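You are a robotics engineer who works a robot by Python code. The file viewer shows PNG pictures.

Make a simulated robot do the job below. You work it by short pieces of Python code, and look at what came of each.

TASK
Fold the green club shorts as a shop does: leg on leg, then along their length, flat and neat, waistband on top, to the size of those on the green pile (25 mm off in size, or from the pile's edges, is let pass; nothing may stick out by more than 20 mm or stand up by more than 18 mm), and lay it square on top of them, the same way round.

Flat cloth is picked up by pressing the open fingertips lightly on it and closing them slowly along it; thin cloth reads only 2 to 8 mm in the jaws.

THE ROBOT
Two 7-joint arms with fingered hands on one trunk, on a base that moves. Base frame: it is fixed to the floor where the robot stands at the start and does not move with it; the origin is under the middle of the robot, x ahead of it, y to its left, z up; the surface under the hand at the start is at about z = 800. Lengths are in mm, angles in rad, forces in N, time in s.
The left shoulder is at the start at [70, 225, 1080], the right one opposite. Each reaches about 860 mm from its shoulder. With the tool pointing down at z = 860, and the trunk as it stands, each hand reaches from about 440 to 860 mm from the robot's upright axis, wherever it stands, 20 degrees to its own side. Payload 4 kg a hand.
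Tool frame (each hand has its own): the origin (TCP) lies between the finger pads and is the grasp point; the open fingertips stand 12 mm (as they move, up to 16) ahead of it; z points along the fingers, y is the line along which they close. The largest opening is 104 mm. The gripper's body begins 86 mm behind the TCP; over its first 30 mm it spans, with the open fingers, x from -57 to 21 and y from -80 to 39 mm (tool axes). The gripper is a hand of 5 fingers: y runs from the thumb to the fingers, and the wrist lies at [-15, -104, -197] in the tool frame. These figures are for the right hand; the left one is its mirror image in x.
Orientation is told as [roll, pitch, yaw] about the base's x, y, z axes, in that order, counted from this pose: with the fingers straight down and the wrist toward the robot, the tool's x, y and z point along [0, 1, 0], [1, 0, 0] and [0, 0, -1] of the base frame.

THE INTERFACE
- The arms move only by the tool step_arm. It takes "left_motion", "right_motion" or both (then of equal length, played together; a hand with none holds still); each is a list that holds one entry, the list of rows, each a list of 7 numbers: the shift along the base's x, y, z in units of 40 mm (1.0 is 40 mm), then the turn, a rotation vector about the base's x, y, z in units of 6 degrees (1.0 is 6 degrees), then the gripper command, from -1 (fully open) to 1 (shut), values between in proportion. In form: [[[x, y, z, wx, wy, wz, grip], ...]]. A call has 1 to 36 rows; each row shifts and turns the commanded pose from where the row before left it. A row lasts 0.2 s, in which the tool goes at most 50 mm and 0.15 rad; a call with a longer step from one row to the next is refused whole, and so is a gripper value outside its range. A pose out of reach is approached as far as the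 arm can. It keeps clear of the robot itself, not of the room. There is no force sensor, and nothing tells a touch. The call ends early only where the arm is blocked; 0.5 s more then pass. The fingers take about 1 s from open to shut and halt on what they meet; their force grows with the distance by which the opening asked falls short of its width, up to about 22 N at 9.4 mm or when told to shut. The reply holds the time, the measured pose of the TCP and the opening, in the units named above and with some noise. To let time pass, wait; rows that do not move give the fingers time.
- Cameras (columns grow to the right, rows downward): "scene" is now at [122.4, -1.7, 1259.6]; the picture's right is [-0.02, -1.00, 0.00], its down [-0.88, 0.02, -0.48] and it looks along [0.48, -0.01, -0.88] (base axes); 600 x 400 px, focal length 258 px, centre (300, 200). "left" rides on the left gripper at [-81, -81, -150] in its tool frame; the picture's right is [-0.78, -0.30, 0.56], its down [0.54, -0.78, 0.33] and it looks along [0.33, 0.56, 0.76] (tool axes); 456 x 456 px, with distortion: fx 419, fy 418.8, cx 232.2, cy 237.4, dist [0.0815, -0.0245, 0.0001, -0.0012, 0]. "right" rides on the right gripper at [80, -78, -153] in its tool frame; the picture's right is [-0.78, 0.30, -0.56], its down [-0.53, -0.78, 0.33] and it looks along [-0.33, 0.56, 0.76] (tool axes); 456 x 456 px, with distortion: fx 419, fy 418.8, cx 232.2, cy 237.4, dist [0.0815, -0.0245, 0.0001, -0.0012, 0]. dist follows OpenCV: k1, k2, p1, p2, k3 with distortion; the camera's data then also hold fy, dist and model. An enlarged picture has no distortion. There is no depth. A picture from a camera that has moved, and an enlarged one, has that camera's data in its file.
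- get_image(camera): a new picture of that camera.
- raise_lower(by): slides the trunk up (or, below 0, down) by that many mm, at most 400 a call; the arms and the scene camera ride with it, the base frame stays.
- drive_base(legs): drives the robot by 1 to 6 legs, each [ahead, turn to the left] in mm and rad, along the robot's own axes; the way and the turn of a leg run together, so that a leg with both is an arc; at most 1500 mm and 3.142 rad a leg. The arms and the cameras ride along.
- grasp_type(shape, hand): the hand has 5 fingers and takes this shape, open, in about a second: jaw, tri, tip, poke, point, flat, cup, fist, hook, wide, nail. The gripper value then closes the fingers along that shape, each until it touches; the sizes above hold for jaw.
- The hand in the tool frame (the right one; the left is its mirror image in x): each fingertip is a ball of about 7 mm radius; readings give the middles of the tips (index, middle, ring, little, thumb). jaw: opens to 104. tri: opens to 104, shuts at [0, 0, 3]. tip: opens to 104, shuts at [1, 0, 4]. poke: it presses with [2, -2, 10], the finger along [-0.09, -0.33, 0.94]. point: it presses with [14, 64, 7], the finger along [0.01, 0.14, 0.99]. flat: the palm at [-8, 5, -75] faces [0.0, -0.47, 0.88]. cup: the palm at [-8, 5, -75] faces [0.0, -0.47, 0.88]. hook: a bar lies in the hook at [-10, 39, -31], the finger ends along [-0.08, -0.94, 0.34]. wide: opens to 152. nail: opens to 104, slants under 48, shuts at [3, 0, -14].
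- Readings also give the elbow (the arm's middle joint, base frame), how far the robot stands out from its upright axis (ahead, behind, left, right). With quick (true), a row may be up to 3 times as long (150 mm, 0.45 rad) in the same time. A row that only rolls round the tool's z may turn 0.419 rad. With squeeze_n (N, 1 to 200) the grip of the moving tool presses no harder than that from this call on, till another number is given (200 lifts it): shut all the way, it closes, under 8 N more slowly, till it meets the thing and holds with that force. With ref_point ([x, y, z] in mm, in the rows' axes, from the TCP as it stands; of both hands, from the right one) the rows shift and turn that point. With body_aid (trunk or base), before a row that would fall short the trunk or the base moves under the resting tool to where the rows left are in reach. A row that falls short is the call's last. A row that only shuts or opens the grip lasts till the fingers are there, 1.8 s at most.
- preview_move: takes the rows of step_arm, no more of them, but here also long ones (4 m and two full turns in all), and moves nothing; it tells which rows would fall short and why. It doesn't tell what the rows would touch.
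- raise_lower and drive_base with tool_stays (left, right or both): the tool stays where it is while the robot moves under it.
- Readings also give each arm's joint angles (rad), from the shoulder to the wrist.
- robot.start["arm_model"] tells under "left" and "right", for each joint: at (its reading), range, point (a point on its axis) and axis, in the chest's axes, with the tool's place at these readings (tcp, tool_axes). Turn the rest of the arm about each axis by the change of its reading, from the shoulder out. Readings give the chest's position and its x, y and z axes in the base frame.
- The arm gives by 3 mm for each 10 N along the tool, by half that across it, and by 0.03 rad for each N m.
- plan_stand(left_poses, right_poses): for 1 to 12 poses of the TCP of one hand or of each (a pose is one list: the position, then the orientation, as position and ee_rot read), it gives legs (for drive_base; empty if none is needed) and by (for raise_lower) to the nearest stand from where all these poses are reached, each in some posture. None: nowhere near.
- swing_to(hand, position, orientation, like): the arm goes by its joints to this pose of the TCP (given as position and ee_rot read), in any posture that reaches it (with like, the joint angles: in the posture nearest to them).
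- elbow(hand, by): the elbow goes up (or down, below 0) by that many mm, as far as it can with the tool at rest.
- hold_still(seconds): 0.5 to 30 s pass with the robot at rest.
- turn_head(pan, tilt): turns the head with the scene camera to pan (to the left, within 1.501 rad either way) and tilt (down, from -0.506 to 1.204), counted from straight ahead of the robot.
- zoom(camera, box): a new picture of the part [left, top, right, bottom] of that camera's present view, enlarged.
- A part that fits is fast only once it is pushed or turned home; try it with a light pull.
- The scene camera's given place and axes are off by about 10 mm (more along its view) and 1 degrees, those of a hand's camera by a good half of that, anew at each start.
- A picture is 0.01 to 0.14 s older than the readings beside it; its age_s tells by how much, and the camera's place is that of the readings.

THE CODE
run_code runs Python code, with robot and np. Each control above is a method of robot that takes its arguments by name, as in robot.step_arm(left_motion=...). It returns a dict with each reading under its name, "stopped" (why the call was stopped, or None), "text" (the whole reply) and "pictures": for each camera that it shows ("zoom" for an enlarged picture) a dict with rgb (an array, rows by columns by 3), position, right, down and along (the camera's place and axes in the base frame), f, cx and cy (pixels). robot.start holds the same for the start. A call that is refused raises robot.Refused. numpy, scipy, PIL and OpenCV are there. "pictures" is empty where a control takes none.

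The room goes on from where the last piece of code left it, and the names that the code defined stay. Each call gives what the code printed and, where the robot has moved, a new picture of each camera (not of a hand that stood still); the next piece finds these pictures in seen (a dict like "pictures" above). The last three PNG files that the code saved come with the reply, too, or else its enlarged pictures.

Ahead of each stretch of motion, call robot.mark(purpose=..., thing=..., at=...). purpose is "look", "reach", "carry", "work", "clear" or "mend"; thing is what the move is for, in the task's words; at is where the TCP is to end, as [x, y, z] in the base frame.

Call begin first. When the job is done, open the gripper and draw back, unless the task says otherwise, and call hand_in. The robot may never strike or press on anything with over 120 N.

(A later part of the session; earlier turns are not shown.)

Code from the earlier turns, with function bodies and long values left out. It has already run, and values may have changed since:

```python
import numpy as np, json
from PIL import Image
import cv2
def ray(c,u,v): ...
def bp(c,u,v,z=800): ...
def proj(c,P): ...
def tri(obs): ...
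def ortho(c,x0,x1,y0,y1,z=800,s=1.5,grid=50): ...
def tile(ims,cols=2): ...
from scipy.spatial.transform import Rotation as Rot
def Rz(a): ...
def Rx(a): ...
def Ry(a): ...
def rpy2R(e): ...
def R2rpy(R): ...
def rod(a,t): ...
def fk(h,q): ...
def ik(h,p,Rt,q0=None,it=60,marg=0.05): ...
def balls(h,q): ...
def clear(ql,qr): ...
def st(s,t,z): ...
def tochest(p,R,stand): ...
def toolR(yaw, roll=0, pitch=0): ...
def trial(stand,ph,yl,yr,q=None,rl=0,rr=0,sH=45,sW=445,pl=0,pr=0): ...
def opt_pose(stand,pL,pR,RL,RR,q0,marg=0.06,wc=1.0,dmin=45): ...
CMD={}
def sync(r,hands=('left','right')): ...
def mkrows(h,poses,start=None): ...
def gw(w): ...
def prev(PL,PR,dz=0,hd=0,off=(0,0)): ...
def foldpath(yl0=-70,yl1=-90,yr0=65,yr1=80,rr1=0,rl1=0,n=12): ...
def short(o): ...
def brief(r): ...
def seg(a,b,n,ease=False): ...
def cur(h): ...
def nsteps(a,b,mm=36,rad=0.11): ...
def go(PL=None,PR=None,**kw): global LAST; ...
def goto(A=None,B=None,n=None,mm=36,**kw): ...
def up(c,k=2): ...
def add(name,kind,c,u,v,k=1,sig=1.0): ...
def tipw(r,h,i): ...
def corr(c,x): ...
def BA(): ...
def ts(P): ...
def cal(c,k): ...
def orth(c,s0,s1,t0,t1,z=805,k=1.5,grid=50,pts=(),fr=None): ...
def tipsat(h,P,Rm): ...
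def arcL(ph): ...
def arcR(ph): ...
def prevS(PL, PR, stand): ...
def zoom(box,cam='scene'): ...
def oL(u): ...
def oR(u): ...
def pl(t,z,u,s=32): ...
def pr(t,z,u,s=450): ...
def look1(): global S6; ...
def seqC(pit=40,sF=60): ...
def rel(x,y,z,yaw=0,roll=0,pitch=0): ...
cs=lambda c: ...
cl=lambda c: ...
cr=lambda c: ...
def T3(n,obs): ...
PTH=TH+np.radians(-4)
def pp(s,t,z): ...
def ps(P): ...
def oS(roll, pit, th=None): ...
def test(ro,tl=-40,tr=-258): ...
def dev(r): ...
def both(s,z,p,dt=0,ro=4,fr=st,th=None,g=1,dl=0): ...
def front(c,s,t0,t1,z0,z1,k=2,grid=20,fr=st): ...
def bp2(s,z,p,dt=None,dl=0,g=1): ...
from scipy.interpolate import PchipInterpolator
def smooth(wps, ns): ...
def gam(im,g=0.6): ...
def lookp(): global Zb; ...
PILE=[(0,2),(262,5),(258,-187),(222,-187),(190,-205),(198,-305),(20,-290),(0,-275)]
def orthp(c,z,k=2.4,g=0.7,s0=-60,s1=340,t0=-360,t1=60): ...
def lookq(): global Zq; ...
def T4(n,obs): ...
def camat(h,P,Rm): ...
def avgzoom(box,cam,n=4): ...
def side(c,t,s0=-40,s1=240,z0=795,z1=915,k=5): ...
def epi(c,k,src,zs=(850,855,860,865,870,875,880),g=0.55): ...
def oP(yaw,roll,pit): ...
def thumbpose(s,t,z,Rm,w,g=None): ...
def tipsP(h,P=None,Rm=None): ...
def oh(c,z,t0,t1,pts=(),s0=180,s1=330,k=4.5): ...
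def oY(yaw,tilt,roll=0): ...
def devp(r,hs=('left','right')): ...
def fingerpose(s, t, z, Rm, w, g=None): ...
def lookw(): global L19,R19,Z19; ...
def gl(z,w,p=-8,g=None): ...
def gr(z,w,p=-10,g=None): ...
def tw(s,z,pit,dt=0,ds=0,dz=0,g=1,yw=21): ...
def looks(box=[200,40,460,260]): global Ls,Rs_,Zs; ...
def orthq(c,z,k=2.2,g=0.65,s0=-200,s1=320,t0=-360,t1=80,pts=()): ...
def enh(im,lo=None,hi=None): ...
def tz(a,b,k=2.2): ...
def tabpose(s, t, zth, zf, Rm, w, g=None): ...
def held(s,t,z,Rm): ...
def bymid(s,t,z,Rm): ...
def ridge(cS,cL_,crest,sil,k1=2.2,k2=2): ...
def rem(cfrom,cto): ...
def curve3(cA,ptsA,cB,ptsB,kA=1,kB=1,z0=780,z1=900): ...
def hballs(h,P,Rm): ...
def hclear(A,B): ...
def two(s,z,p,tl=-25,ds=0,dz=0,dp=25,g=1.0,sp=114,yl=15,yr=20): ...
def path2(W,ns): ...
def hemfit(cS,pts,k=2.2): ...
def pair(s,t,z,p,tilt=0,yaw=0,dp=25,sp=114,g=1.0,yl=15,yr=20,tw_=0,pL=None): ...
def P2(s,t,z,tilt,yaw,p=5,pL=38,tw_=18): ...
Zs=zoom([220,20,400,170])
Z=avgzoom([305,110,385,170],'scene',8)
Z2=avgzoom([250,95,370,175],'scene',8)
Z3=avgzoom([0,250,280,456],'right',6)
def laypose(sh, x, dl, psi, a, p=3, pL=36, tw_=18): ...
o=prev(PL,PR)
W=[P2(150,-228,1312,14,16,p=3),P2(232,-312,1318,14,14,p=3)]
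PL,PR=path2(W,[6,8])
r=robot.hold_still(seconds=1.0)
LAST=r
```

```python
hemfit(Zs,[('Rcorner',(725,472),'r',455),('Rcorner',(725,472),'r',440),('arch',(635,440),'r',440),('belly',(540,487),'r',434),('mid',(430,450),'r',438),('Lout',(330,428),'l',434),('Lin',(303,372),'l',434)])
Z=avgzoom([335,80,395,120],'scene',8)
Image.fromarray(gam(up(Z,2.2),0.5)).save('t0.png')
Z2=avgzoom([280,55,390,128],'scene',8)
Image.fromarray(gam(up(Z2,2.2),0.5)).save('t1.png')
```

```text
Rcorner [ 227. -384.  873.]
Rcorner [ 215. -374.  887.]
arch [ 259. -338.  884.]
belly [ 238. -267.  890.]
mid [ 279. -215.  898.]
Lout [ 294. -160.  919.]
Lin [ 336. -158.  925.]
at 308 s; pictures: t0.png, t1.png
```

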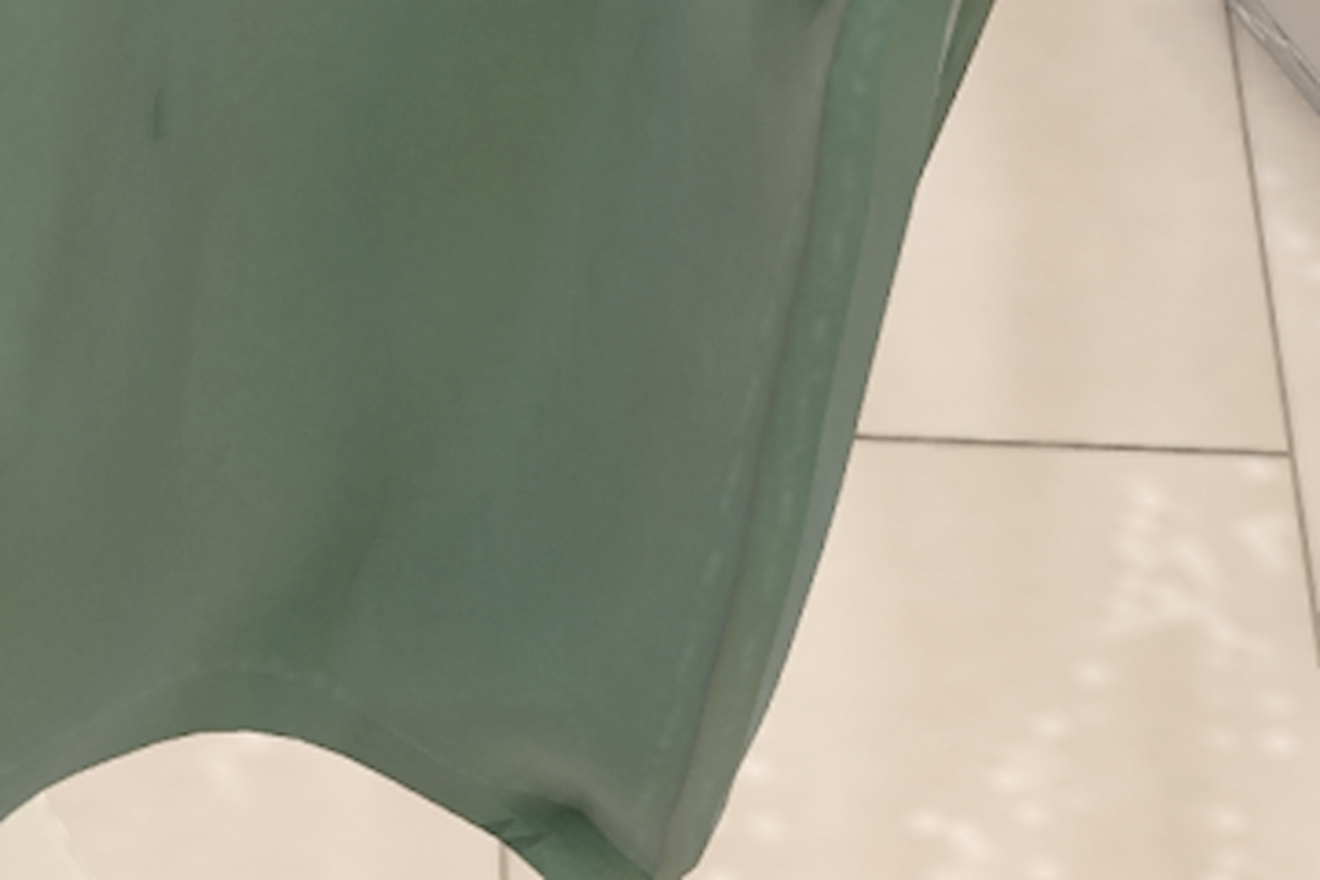

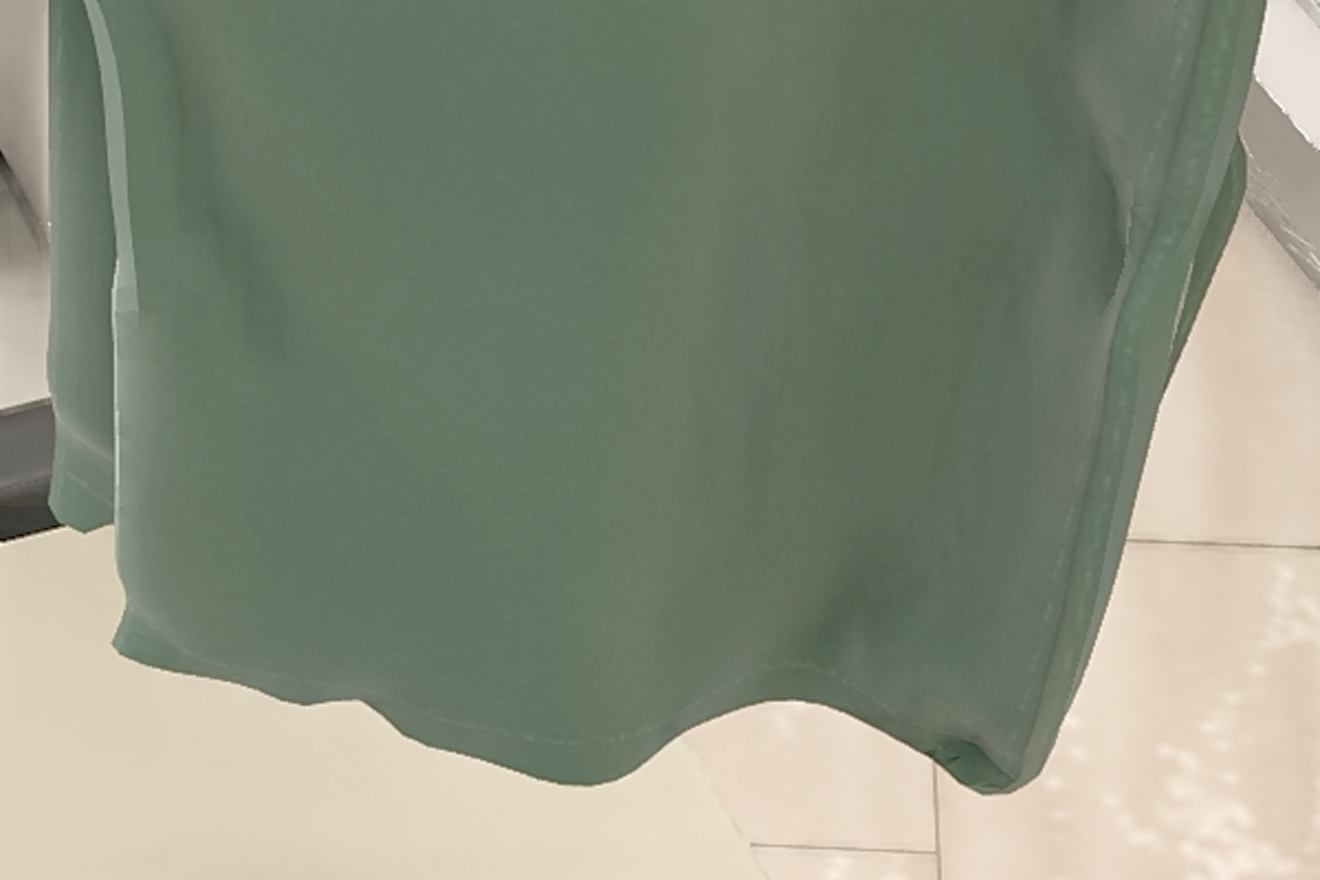

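```python
import time, scipy.sparse as sp_
print(PILE)
class Cl:
    def __init__(S,Lb=0.020,nu=25,nv=15,mu=1.0,mut=0.3):
        # flat pattern: u from hem (0) to waist (474), v from centre fold (0) to the side
        X=[]
        for i in range(nu):
            u=474*i/(nu-1);v0=max(0,37*(1-u/190));v1=312+(196-312)*u/474
            for j in range(nv): X.append((u,v0+(v1-v0)*j/(nv-1)))
        S.U=np.array(X)/1000;S.nu,S.nv=nu,nv;T=[]
        for i in range(nu-1):
            for j in range(nv-1):
                a,b,c,d=i*nv+j,i*nv+j+1,(i+1)*nv+j,(i+1)*nv+j+1
                T+=[(a,b,d),(a,d,c)] if (i+j)%2 else [(a,b,c),(b,d,c)]
        S.T=np.array(T);U=S.U;N=len(U)
        cr=lambda p,q:p[...,0]*q[...,1]-p[...,1]*q[...,0]
        A=np.abs(cr(U[S.T[:,1]]-U[S.T[:,0]],U[S.T[:,2]]-U[S.T[:,0]]))/2
        m=np.zeros(N);np.add.at(m,S.T.ravel(),np.repeat(A/3,3));S.m=m
        E={}
        for k,t in enumerate(T):
            for a,b,c in((t[0],t[1],t[2]),(t[1],t[2],t[0]),(t[2],t[0],t[1])):E.setdefault((min(a,b),max(a,b)),[]).append((c,k))
        S.E=np.array(list(E));S.l0=np.linalg.norm(U[S.E[:,0]]-U[S.E[:,1]],axis=1)
        ne=len(S.E);S.D=sp_.csr_matrix((np.r_[np.ones(ne),-np.ones(ne)],(np.r_[np.arange(ne),np.arange(ne)],np.r_[S.E[:,0],S.E[:,1]])),shape=(ne,N));S.Dt=S.D.T.tocsr()
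        cot=lambda p,q:(p@q)/abs(cr(p,q));Q=sp_.lil_matrix((N,N))
        for (a,b),o in E.items():
            if len(o)<2:continue
            (c,k1),(d,k2)=o;e0=U[b]-U[a];c01=cot(e0,U[c]-U[a]);c02=cot(e0,U[d]-U[a]);c03=cot(-e0,U[c]-U[b]);c04=cot(-e0,U[d]-U[b])
            K=np.array([c03+c04,c01+c02,-c01-c03,-c02-c04]);ix=[a,b,c,d]
            Q[np.ix_(ix,ix)]+=np.outer(K,K)/(A[k1]+A[k2])
        S.Q=(Q*9.81*Lb**3).tocsr();S.k=200.;S.mu=mu;S.mut=mut
        S.pin={}
        for h,v in(('l',0.029),('r',0.144)):
            d=np.linalg.norm(U-[0.434,v],axis=1);S.pin[h]=(np.argsort(d)[:5],v)
        # sdf of the pile outline
        g=np.zeros((800,800),np.uint8);cv2.fillPoly(g,[np.array([[t+500,s+300] for s,t in PILE],np.int32)],1)
        sd=cv2.distanceTransform(1-g,cv2.DIST_L2,5)-cv2.distanceTransform(g,cv2.DIST_L2,5);sd=cv2.GaussianBlur(sd,(0,0),3)
        S.sd=sd/1000;gs,gt=np.gradient(sd);S.gs,S.gt=gs,gt
    def pins(S,w):
        s,t,z,tilt,yaw=w[:5];tw=w[5] if len(w)>5 else 0;pit=w[6] if len(w)>6 else 5
        D=Rz(np.radians(-yaw))@Rx(np.radians(tilt));out=[];ix=[]
        for h,o,Rl in(('l',0.114,Rot.from_euler('y',-25,degrees=True).as_matrix()),('r',0,Rz(np.radians(tw))@Rot.from_euler('y',-pit,degrees=True).as_matrix())):
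            i,v=S.pin[h];loc=np.c_[np.zeros(len(i)),-(S.U[i,1]-v),S.U[i,0]-0.434]
            out.append(np.array([s,t,z])/1000+(loc@Rl.T+[0,o,0])@D.T);ix.append(i)
        return np.concatenate(ix),np.vstack(out)
    def init(S,w,curl=0.03):
        s,t,z,tilt,yaw=w[:5];D=Rz(np.radians(-yaw))@Rx(np.radians(tilt))
        u,v=S.U.T;loc=np.c_[-curl*np.clip((v-0.2)/0.11,0,1)**2,-(v-0.144),u-0.434]
        S.x=np.array([s,t,z])/1000+loc@D.T;S.v=np.zeros_like(S.x);S.w=np.array(w,float)
    def run(S,W,Ts,dt=2.5e-4,damp=6):
        tt=np.r_[0,np.cumsum(Ts)];f=PchipInterpolator(tt,np.vstack([S.w]+[np.array(w,float) for w in W]));x,v=S.x,S.v;im=1/S.m[:,None];n=int(tt[-1]/dt)
        for k in range(n):
            if k%40==0:
                ix,p1=S.pins(f(min((k+40)*dt,tt[-1])));vp=(p1-x[ix])/(40*dt)
            d=S.D@x;l=np.sqrt((d*d).sum(1));F=-(S.Dt@(d*(S.k*(1-S.l0/l))[:,None]))-S.Q@x
            v+=F*im*dt;v[:,2]-=9.81*dt;v*=1-damp*dt
            c=np.nonzero(x[:,2]<0.856)[0]
            if len(c):
                p=x[c];i=np.clip((p[:,0]*1000+300).astype(int),0,799);j=np.clip((p[:,1]*1000+500).astype(int),0,799)
                a=S.sd[i,j]+0.008;b=p[:,2]-0.839;ap=np.maximum(a,0);bp_=np.maximum(b,0);L=np.hypot(ap,bp_)+1e-9
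                dist=L+np.minimum(np.maximum(a,b),0)-0.012;nn=np.c_[S.gs[i,j]*ap/L,S.gt[i,j]*ap/L,bp_/L];nn[(ap==0)&(bp_==0)]=[0,0,1];mu=np.full(len(c),S.mu)
                tb=(p[:,2]-0.803<dist)&(p[:,1]>-0.328)&(p[:,0]>-0.162)&(p[:,2]>0.79);dist[tb]=p[tb,2]-0.803;nn[tb]=[0,0,1];mu[tb]=S.mut
                vv=v[c];vn=(vv*nn).sum(1);J=np.maximum(0,-np.where(dist>0,dist/dt,dist*50)-vn);vt=vv-vn[:,None]*nn;sv=np.sqrt((vt*vt).sum(1))+1e-9
                v[c]=vv+J[:,None]*nn-vt*np.minimum(1,mu*J/sv)[:,None]
            v[ix]=vp;x+=v*dt
        S.w=np.array(W[-1],float);return S
    def copy(S):
        import copy;C=copy.copy(S);C.x=S.x.copy();C.v=S.v.copy();return C
    def hem(S): return np.round(S.x[:S.nv]*1000).astype(int)
    def pic(S,k=1.1,txt=''):
        im=np.full((int(520*k),int(480*k),3),235,np.uint8);P=lambda s,t:(int((60-t)*k),int((380-s)*k))
        cv2.fillPoly(im,[np.array([P(s,t) for s,t in PILE],np.int32)],(200,200,160));x=S.x*1000
        nrm=np.cross(x[S.T[:,1]]-x[S.T[:,0]],x[S.T[:,2]]-x[S.T[:,0]]);nrm/=np.linalg.norm(nrm,axis=1)[:,None];zc=x[S.T,2].mean(1)
        for q in np.argsort(zc):
            if zc[q]>960:break
            g=int(np.clip(90+(zc[q]-851)*4,20,255));col=(0,g,0) if nrm[q,2]*S.sg>0 else (g+30,0,0)
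            pts=np.array([P(*x[i,:2]) for i in S.T[q]],np.int32);cv2.fillPoly(im,[pts],col)
        for e in(x[:S.nv],x[S.nv-1::S.nv],x[::S.nv]):cv2.polylines(im,[np.array([P(*p[:2]) for p in e],np.int32)],False,(0,0,255),1)
        cv2.putText(im,txt,(5,18),0,0.55,(0,0,0),1);return im
Cl.sg=-1
t0_=time.time()
w0=(232,-312,1318,14,14,10,3)
C0=Cl();C0.init(w0);C0.run([w0],[2.0]);print(time.time()-t0_);print(C0.hem())
```

```text
[(0, 2), (262, 5), (258, -187), (222, -187), (190, -205), (198, -305), (20, -290), (0, -275)]
1.3618488311767578
[[ 281 -113  919]
 [ 281 -132  914]
 [ 280 -151  910]
 [ 279 -170  905]
 [ 275 -189  900]
 [ 270 -208  896]
 [ 264 -225  891]
 [ 256 -243  886]
 [ 249 -261  881]
 [ 243 -279  877]
 [ 237 -297  872]
 [ 232 -315  868]
 [ 228 -334  863]
 [ 225 -353  858]
 [ 222 -372  854]]
at 308 s; pictures: none, as the robot has not moved
```

```python
im=gam(up(Zs,2.2),0.65).copy()
Cs={}
for Lb,col in((0.016,(255,0,0)),(0.012,(0,0,255)),(0.008,(255,255,0))):
    C=Cl(Lb);C.init(w0);C.run([w0],[2.5]);Cs[Lb]=C;print(Lb,C.hem()[[0,3,6,9,12,14]].tolist())
    x=C.x*1000
    for e in(x[:C.nv],x[C.nv-1::C.nv],x[::C.nv]):
        uv=proj(Zs,np.array([pp(*p) for p in e]))*2.2;cv2.polylines(im,[uv.astype(np.int32)],False,col,1)
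Image.fromarray(im).save('t0.png')
```

```text
0.016 [[250, -133, 916], [286, -178, 904], [275, -232, 891], [240, -277, 877], [227, -332, 863], [225, -371, 854]]
0.012 [[240, -158, 913], [291, -184, 904], [272, -232, 891], [235, -273, 877], [231, -330, 863], [230, -368, 853]]
0.008 [[238, -169, 912], [293, -186, 904], [264, -226, 891], [232, -270, 877], [241, -326, 862], [220, -357, 852]]
at 308 s; pictures: t0.png
```

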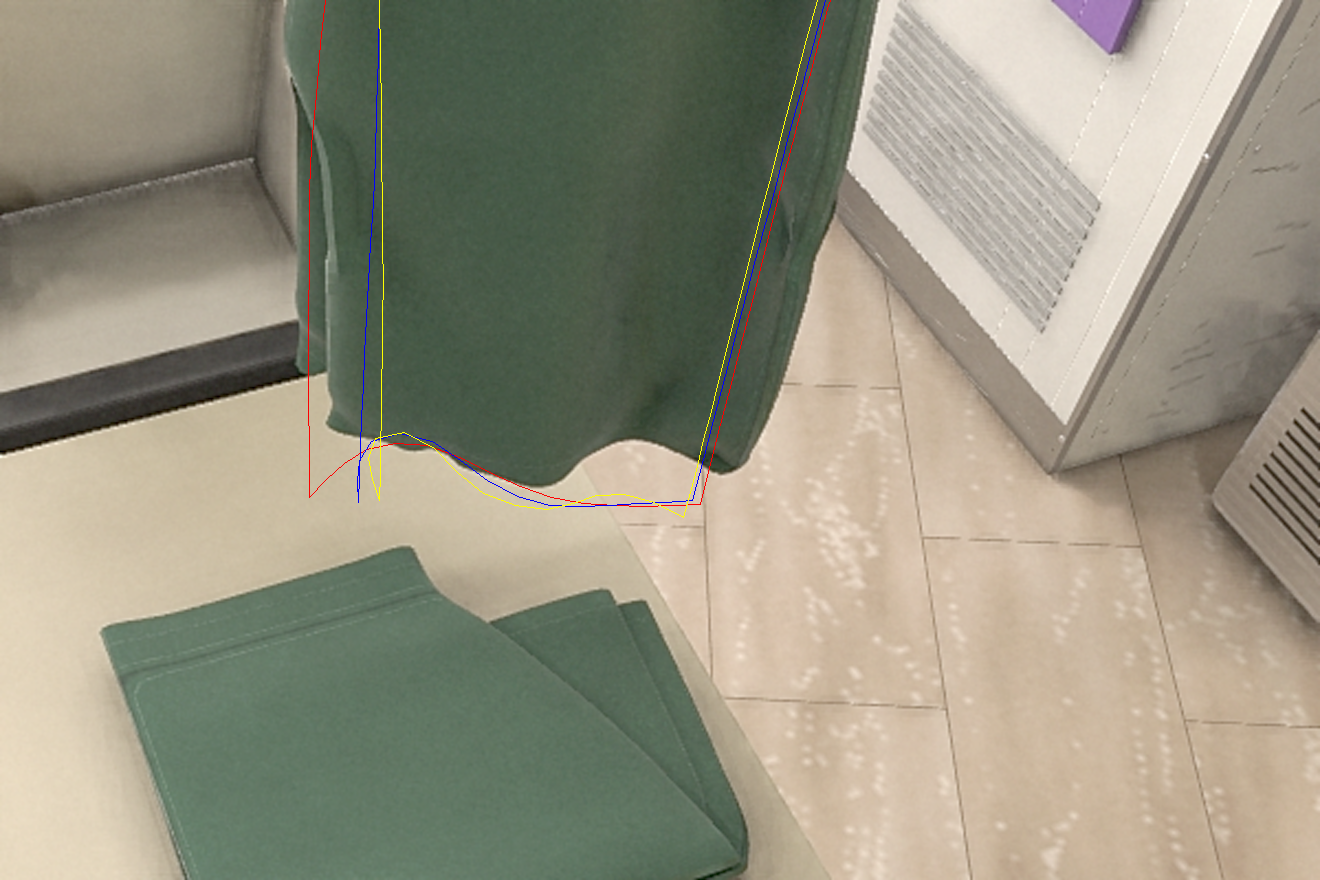

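```python
im=gam(up(Zs,2.2),0.65).copy()
uv=proj(Zs,np.array([pp(s,t,849) for s,t in PILE]))*2.2;cv2.polylines(im,[uv.astype(np.int32)],True,(255,0,0),1)
Image.fromarray(im).save('t1.png')
def ex(W): return [tuple(w)+((10,3) if len(w)==5 else ()) for w in W]
FIN=[(96,-227,1222,14,13),(22,-197,1177,12,10),(-51,-164,1126,7,5),(-113,-139,1075,0,0)]
paths={
'old':([(200,-215,1318,14,25),(146,-203,1240,11,21),(80,-178,1225,9,17),(10,-150,1158,4,8),(-70,-141,1105,0,0),(-113,-139,1075,0,0)],[1.5,1.2,1,1,1,.8]),
'comb':([(225,-312,1275,14,14),(205,-262,1272,14,14),(168,-245,1258,14,14)]+FIN,[1,1,.8,1,1,1,1]),
'comb2':([(200,-312,1272,14,14),(180,-230,1268,12,14),(140,-190,1250,9,12),(80,-165,1210,6,8),(10,-150,1160,3,4),(-55,-141,1115,0,0),(-113,-139,1075,0,0)],[1,1.2,.8,1,1,1,1]),
'far':([(330,-260,1300,12,8),(330,-255,1255,10,8),(230,-220,1250,8,8),(130,-185,1230,6,6),(30,-160,1180,3,3),(-50,-143,1125,0,0),(-113,-139,1075,0,0)],[1.2,.8,1.2,1.2,1.2,1,1]),
}
def trial(C,W,Ts): 
    D=C.copy();D.run(ex(W),Ts);D.run([ex(W)[-1]],[0.4]);return D
t0_=time.time();ims=[]
for n,(W,Ts) in paths.items():
    D=trial(Cs[0.012],W,Ts);ims.append(D.pic(txt=n));h=D.hem();print(n,h[[0,4,7,10,14]].tolist(),'zmax',int((D.x[:5*D.nv,2]*1000).max()))
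print(time.time()-t0_)
Image.fromarray(tile(ims)).save('t0.png')
```

```text
old [[191, -67, 851], [190, -146, 852], [164, -159, 879], [190, -195, 857], [182, -257, 851]] zmax 883
comb [[178, -105, 851], [219, -130, 890], [230, -180, 861], [234, -235, 837], [219, -303, 804]] zmax 890
comb2 [[169, -135, 851], [209, -141, 855], [220, -195, 850], [216, -253, 842], [202, -324, 817]] zmax 879
far [[265, -54, 841], [264, -132, 841], [255, -191, 837], [230, -236, 810], [218, -314, 809]] zmax 884
15.625684976577759
at 308 s; pictures: t1.png, t0.png
```

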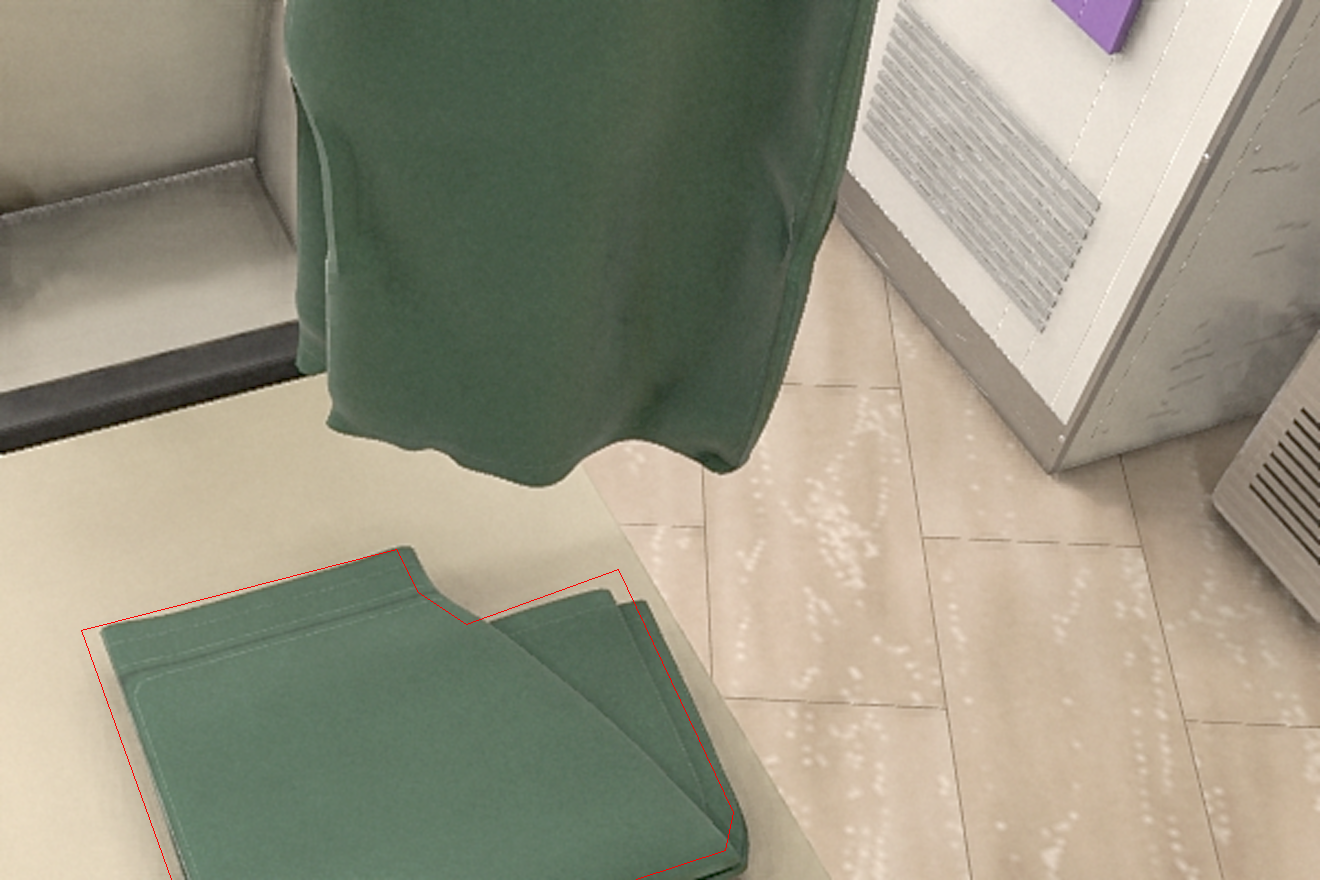

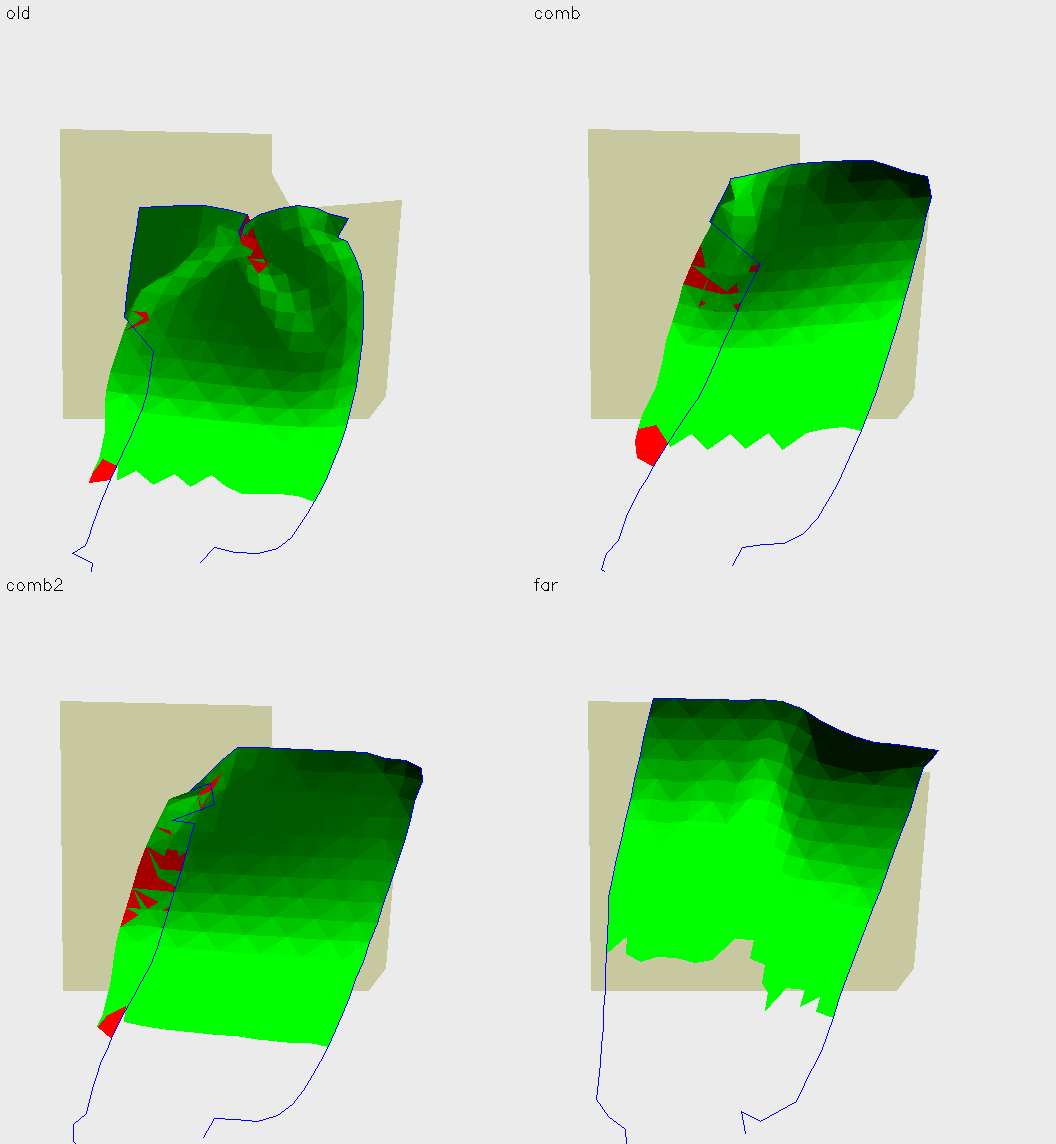

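```python
import os;print(os.cpu_count())
def score(D,umax=0.14):
    m=D.U[:,0]<umax;x=D.x[m]*1000;u,v=D.U[m].T*1000
    F=np.c_[-u,4-v];Pm=x[:,:2];a=Pm-Pm.mean(0);b=F-F.mean(0)
    th=np.arctan2((b[:,0]*a[:,1]-b[:,1]*a[:,0]).sum(),(a*b).sum());Rm=np.array([[np.cos(th),-np.sin(th)],[np.sin(th),np.cos(th)]])
    res=np.linalg.norm(a-b@Rm.T,axis=1);h=D.hem()
    return dict(L=h[0].tolist(),R=h[-1].tolist(),rot=round(float(np.degrees(th)),1),res=round(float(res.max()),1),zmax=int(x[u<100,2].max()))
END=[(-150,-139,1020,0,0)]
paths={
'far1':([(330,-260,1300,12,8),(330,-255,1255,10,8),(230,-220,1250,8,8),(130,-185,1230,6,6),(10,-160,1190,3,3),(-90,-143,1130,0,0),(-125,-139,1075,0,0)]+END,[1.2,.8,1.2,1.2,1.2,1,1,.8]),
'far2':([(350,-230,1300,8,0),(330,-220,1235,8,0),(230,-200,1225,6,0),(110,-170,1225,3,0),(0,-145,1200,0,0),(-80,-139,1140,0,0),(-125,-139,1075,0,0)]+END,[1.2,.8,1.2,1.2,1.2,1,1,.8]),
'far3':([(380,-170,1300,2,0),(330,-160,1215,0,0),(220,-150,1200,0,0),(100,-145,1210,0,0),(0,-139,1195,0,0),(-80,-139,1140,0,0),(-125,-139,1075,0,0)]+END,[1.2,1,1.2,1.2,1.2,1,1,.8]),
'far4':([(400,-260,1300,12,10),(340,-245,1215,10,10),(220,-205,1200,7,7),(100,-175,1205,4,4),(0,-150,1195,2,2),(-80,-141,1140,0,0),(-125,-139,1075,0,0)]+END,[1.2,1,1.2,1.2,1.2,1,1,.8]),
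}
t0_=time.time();ims=[]
for n,(W,Ts) in paths.items():
    D=trial(Cs[0.012],W,Ts);ims.append(D.pic(txt=n));print(n,score(D))
print(time.time()-t0_)
Image.fromarray(tile(ims)).save('t0.png')
```

```text
2
far1 {'L': [259, -59, 850], 'R': [206, -314, 829], 'rot': -9.8, 'res': 33.8, 'zmax': 888}
far2 {'L': [159, -8, 851], 'R': [190, -281, 851], 'rot': 6.5, 'res': 0.4, 'zmax': 850}
far3 {'L': [155, -12, 851], 'R': [203, -133, 851], 'rot': 12.4, 'res': 128.4, 'zmax': 850}
far4 {'L': [185, -18, 851], 'R': [221, -290, 839], 'rot': 8.1, 'res': 7.8, 'zmax': 861}
18.07074785232544
at 308 s; pictures: t0.png
```

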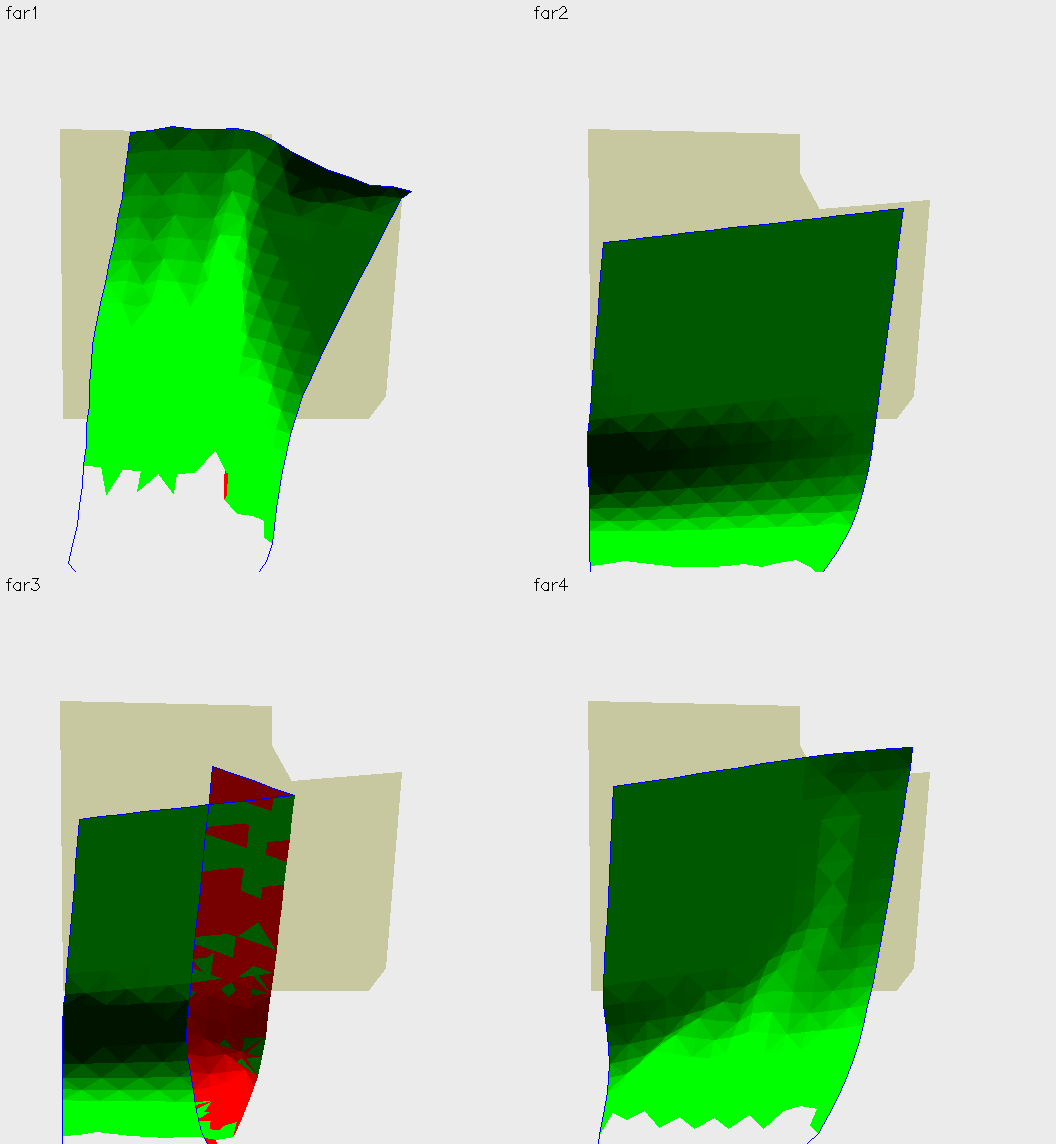

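```python
def mk(Lb,mu=1.0,stiff=5,amp=(0.03,-0.02,0.02,-0.025),w=w0,tip=0):
    C=Cl(Lb,mu=mu);u,v=C.U.T
    # rebuild the bending with a stiffer centre-fold region
    U=C.U;cr=lambda p,q:p[0]*q[1]-p[1]*q[0];cot=lambda p,q:(p@q)/abs(cr(p,q));E={}
    A=[abs(cr(U[t[1]]-U[t[0]],U[t[2]]-U[t[0]]))/2 for t in C.T]
    for k,t in enumerate(C.T):
        for a,b,c in((t[0],t[1],t[2]),(t[1],t[2],t[0]),(t[2],t[0],t[1])):E.setdefault((min(a,b),max(a,b)),[]).append((c,k))
    I,J,V=[],[],[]
    for (a,b),o in E.items():
        if len(o)<2:continue
        (c,k1),(d,k2)=o;e0=U[b]-U[a];c01=cot(e0,U[c]-U[a]);c02=cot(e0,U[d]-U[a]);c03=cot(-e0,U[c]-U[b]);c04=cot(-e0,U[d]-U[b])
        K=np.array([c03+c04,c01+c02,-c01-c03,-c02-c04]);ix=[a,b,c,d];mid=(U[a]+U[b])/2
        f=stiff if (mid[0]>0.17 and mid[1]<0.12) or mid[0]>0.42 else 1
        I+=list(np.repeat(ix,4));J+=ix*4;V+=list((f*np.outer(K,K)/(A[k1]+A[k2])).ravel())
    C.Q=sp_.csr_matrix((np.array(V)*9.81*Lb**3,(I,J)),shape=(len(U),)*2)
    s,t,z,tilt,yaw=w[:5];D=Rz(np.radians(-yaw))@Rx(np.radians(tilt));fr=np.tile(np.linspace(0,1,C.nv),C.nu)
    n=PchipInterpolator([0,0.45,0.75,1],amp)(fr)*np.clip((0.434-u)/0.434,0,1)
    C.x=np.array([s,t,z])/1000+np.c_[n,-(v-0.144),u-0.434]@D.T;C.v=np.zeros_like(C.x);C.w=np.array(w,float)
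    C.run([w],[2.0]);return C
im=gam(up(Zs,2.2),0.65).copy();V_={}
for Lb,col in((0.016,(255,0,0)),(0.012,(0,0,255)),(0.009,(255,255,0))):
    C=mk(Lb);V_[Lb]=C;print(Lb,C.hem()[[0,3,6,9,12,14]].tolist())
    x=C.x*1000+[0,-12,12]
    for e in(x[:C.nv],x[C.nv-1::C.nv],x[::C.nv]):
        uv=proj(Zs,np.array([pp(*p) for p in e]))*2.2;cv2.polylines(im,[uv.astype(np.int32)],False,col,1)
Image.fromarray(im).save('t1.png')
TAIL=[(-55,-146,1115,0,0),(-110,-146,1072,0,0),(-150,-143,1020,0,0)]
paths={
'h1':([(235,-262,1318,14,14),(232,-258,1285,14,14),(165,-205,1275,13,14),(100,-175,1235,8,10),(20,-155,1170,3,4)]+TAIL,[1,.6,1.2,1,1,1,.8,.8]),
'h2':([(235,-262,1318,14,4),(232,-258,1285,14,4),(170,-205,1275,13,8),(105,-175,1235,8,6),(20,-155,1170,3,2)]+TAIL,[1,.6,1.2,1,1,1,.8,.8]),
}
t0_=time.time();ims=[]
for n,(W,Ts) in paths.items():
  for Lb in V_:
    D=trial(V_[Lb],W,Ts);ims.append(D.pic(k=0.9,txt=n+' %g'%Lb));print(n,Lb,score(D))
print(time.time()-t0_)
Image.fromarray(tile(ims,3)).save('t0.png')
```

```text
0.016 [[292, -114, 920], [279, -169, 905], [260, -223, 891], [241, -277, 877], [229, -333, 863], [224, -371, 854]]
0.012 [[260, -125, 917], [284, -177, 905], [271, -230, 891], [235, -274, 877], [230, -331, 863], [229, -369, 853]]
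0.009 [[239, -156, 914], [289, -184, 904], [273, -231, 891], [236, -271, 877], [227, -327, 862], [234, -365, 853]]
h1 0.016 {'L': [201, -14, 851], 'R': [218, -287, 828], 'rot': 4.7, 'res': 5.5, 'zmax': 852}
h1 0.012 {'L': [153, -36, 851], 'R': [216, -281, 827], 'rot': 6.2, 'res': 48.1, 'zmax': 874}
h1 0.009 {'L': [160, -47, 851], 'R': [214, -279, 825], 'rot': 7.7, 'res': 43.5, 'zmax': 879}
h2 0.016 {'L': [200, -12, 851], 'R': [218, -285, 828], 'rot': 5.1, 'res': 5.8, 'zmax': 851}
h2 0.012 {'L': [169, -33, 851], 'R': [226, -279, 813], 'rot': 10.8, 'res': 43.7, 'zmax': 879}
h2 0.009 {'L': [162, -53, 851], 'R': [212, -278, 829], 'rot': 6.0, 'res': 94.3, 'zmax': 886}
24.39152717590332
at 308 s; pictures: t1.png, t0.png
```

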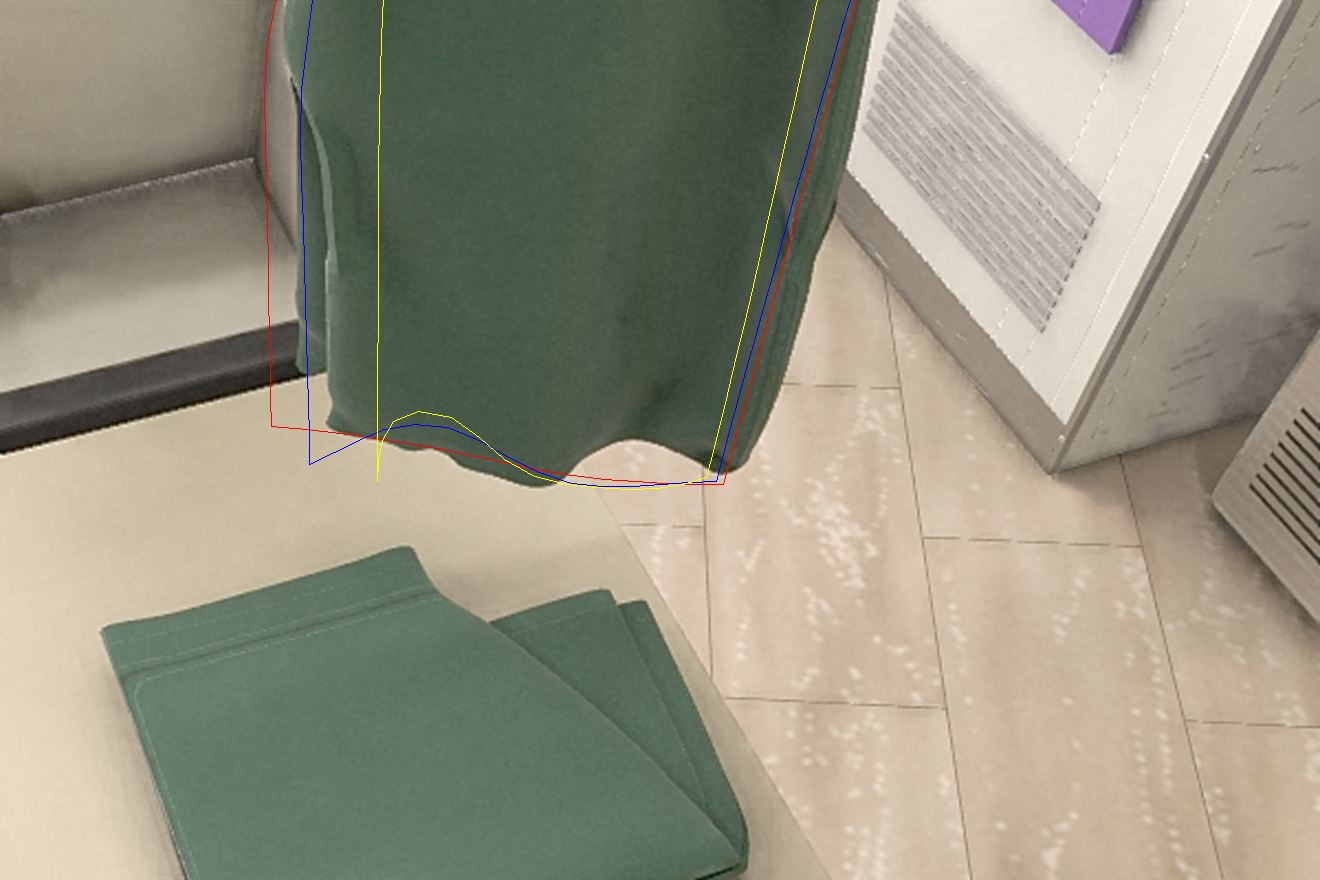

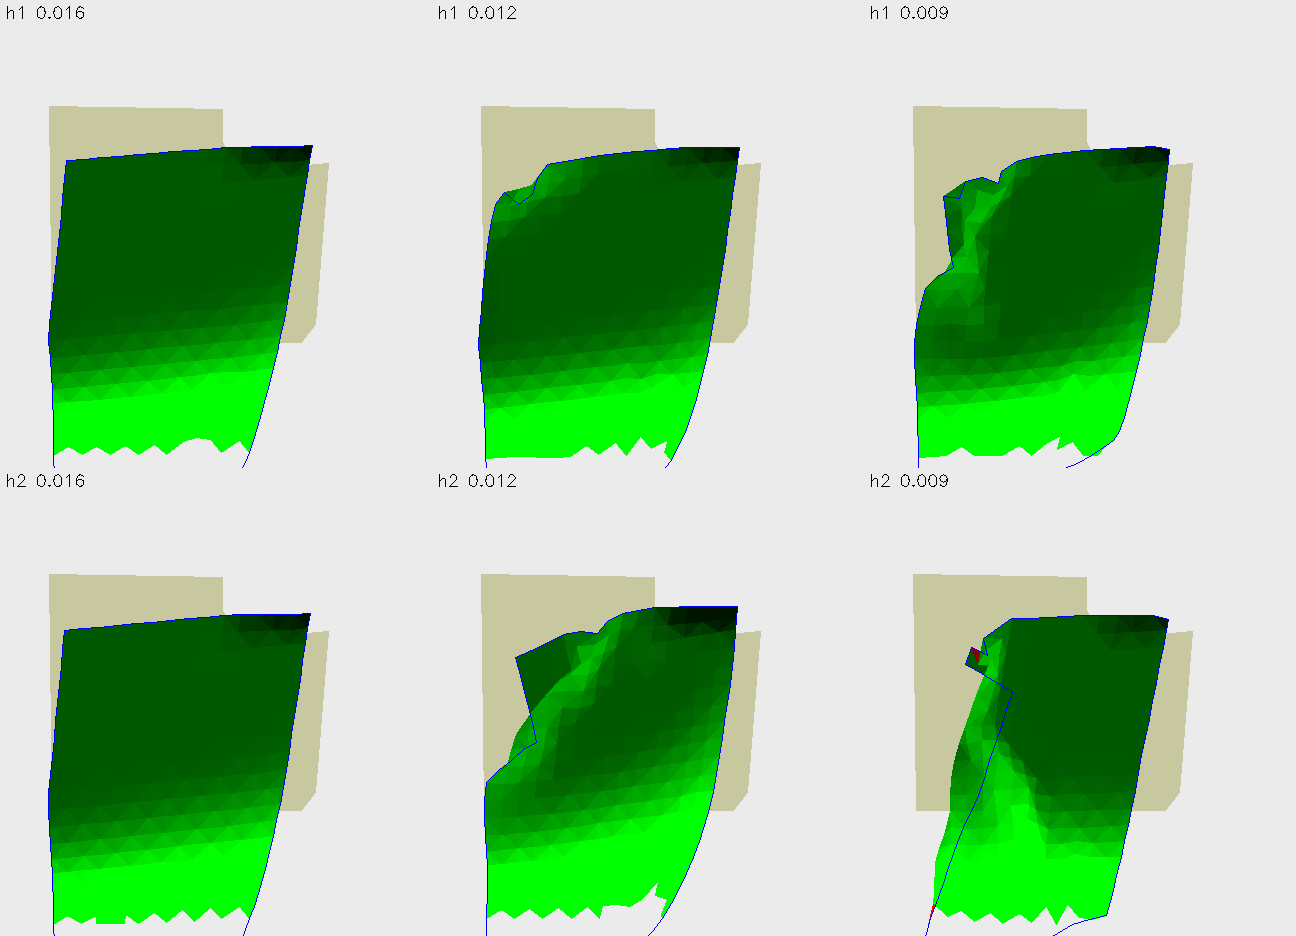

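```python
for n,p,z in(('farL',(103,629),849),('farR',(412,547),849),('notch',(492,622),849),('hem1',(610,591),847),('hem2',(645,602),840),('nearR',(747,862),849)):
    print(n,np.round(ps(bp(Zs,p[0]/2.2,p[1]/2.2,z))))
Zr=avgzoom([0,356,100,456],'right',5);Image.fromarray(gam(up(Zr,2),0.55)).save('t0.png')
for n,p,z in(('farR',((729-684)/1.5,638/1.5),849),):
    print(n,np.round(ps(bp(Rs_,p[0],p[1],z))))
print(ps(np.array(LAST['right_position'])),ps(CMD['right'][0]),ps(np.array(LAST['left_position'])),ps(CMD['left'][0]))
```

```text
farL [259.  -7. 849.]
farR [ 257. -196.  849.]
notch [ 187. -219.  849.]
hem1 [ 186. -294.  847.]
hem2 [ 177. -313.  840.]
nearR [ -10. -283.  849.]
farR [ 260. -194.  849.]
[ 226.52358469 -311.10855816 1321.9       ] [ 232. -312. 1318.] [ 252.67038251 -203.40273212 1348.8       ] [ 258.75987908 -204.67198721 1345.5790961 ]
at 308 s; pictures: t0.png
```

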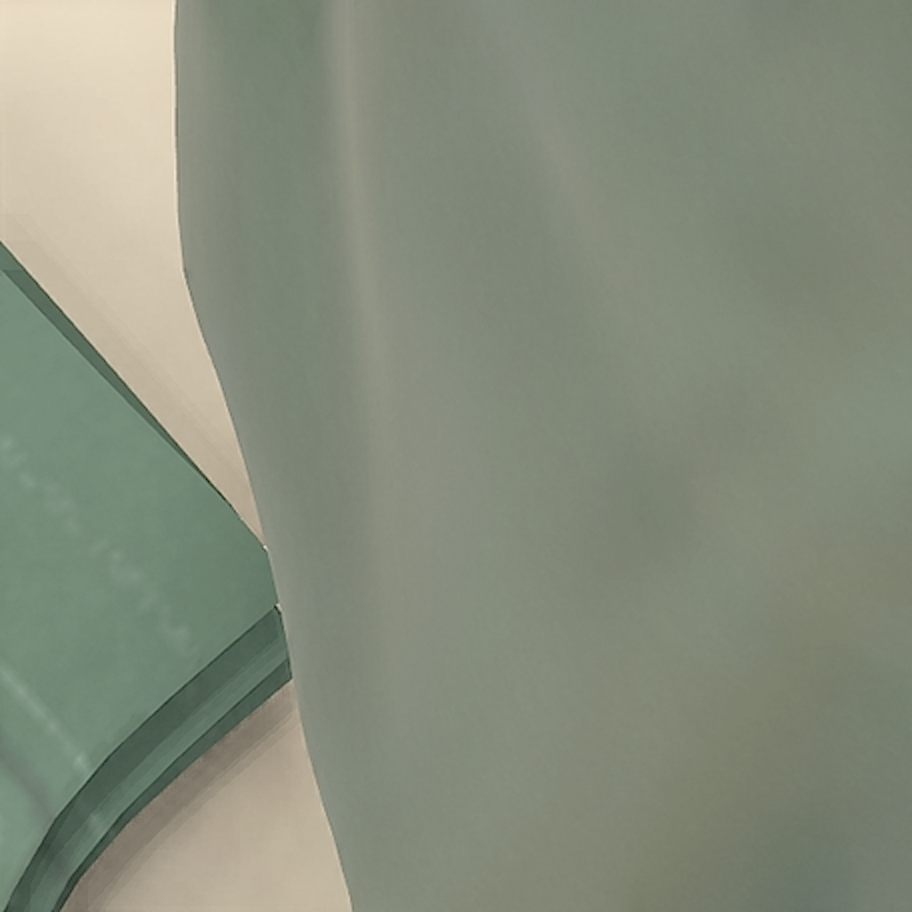

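```python
V_[0.0145]=mk(0.0145);print(V_[0.0145].hem()[[0,3,6,9,12,14]].tolist())
paths={
'a':([(228,-280,1318,14,14),(226,-278,1285,14,14),(165,-222,1275,13,14),(95,-195,1238,9,11),(15,-170,1175,5,7),(-60,-158,1120,2,4),(-118,-152,1075,0,3),(-152,-146,1020,0,0)],[1,.6,1.2,1,1,1,.8,.8]),
'b':([(215,-280,1318,14,14),(213,-278,1290,14,14),(150,-222,1278,13,16),(80,-198,1240,10,14),(0,-175,1178,6,10),(-70,-162,1120,3,6),(-120,-155,1075,0,3),(-152,-146,1020,0,0)],[1,.6,1.2,1,1,1,.8,.8]),
'c':([(228,-280,1318,14,14),(226,-278,1285,14,14),(160,-225,1278,13,16),(85,-200,1250,10,14),(0,-180,1195,6,10),(-70,-165,1125,3,6),(-120,-155,1075,0,3),(-152,-146,1020,0,0)],[1,.6,1.2,1,1,1,.8,.8]),
}
t0_=time.time();ims=[]
for n,(W,Ts) in paths.items():
  for Lb in (0.016,0.0145):
    D=trial(V_[Lb],W,Ts);ims.append(D.pic(k=0.9,txt=n+' %g'%Lb));print(n,Lb,score(D))
print(time.time()-t0_)
Image.fromarray(tile(ims,2)).save('t0.png')
```

```text
[[287, -113, 919], [280, -170, 905], [262, -224, 891], [240, -277, 877], [229, -333, 863], [226, -371, 854]]
a 0.016 {'L': [202, -32, 851], 'R': [218, -305, 830], 'rot': 4.2, 'res': 4.2, 'zmax': 855}
a 0.0145 {'L': [161, -69, 851], 'R': [219, -304, 830], 'rot': 5.3, 'res': 52.4, 'zmax': 874}
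b 0.016 {'L': [193, -34, 851], 'R': [200, -308, 839], 'rot': 2.2, 'res': 3.1, 'zmax': 850}
b 0.0145 {'L': [191, -33, 851], 'R': [200, -307, 837], 'rot': 2.7, 'res': 3.6, 'zmax': 850}
c 0.016 {'L': [179, -32, 851], 'R': [215, -302, 828], 'rot': 8.8, 'res': 6.4, 'zmax': 863}
c 0.0145 {'L': [156, -53, 851], 'R': [213, -302, 826], 'rot': 10.3, 'res': 25.5, 'zmax': 864}
23.425023794174194
at 308 s; pictures: t0.png
```

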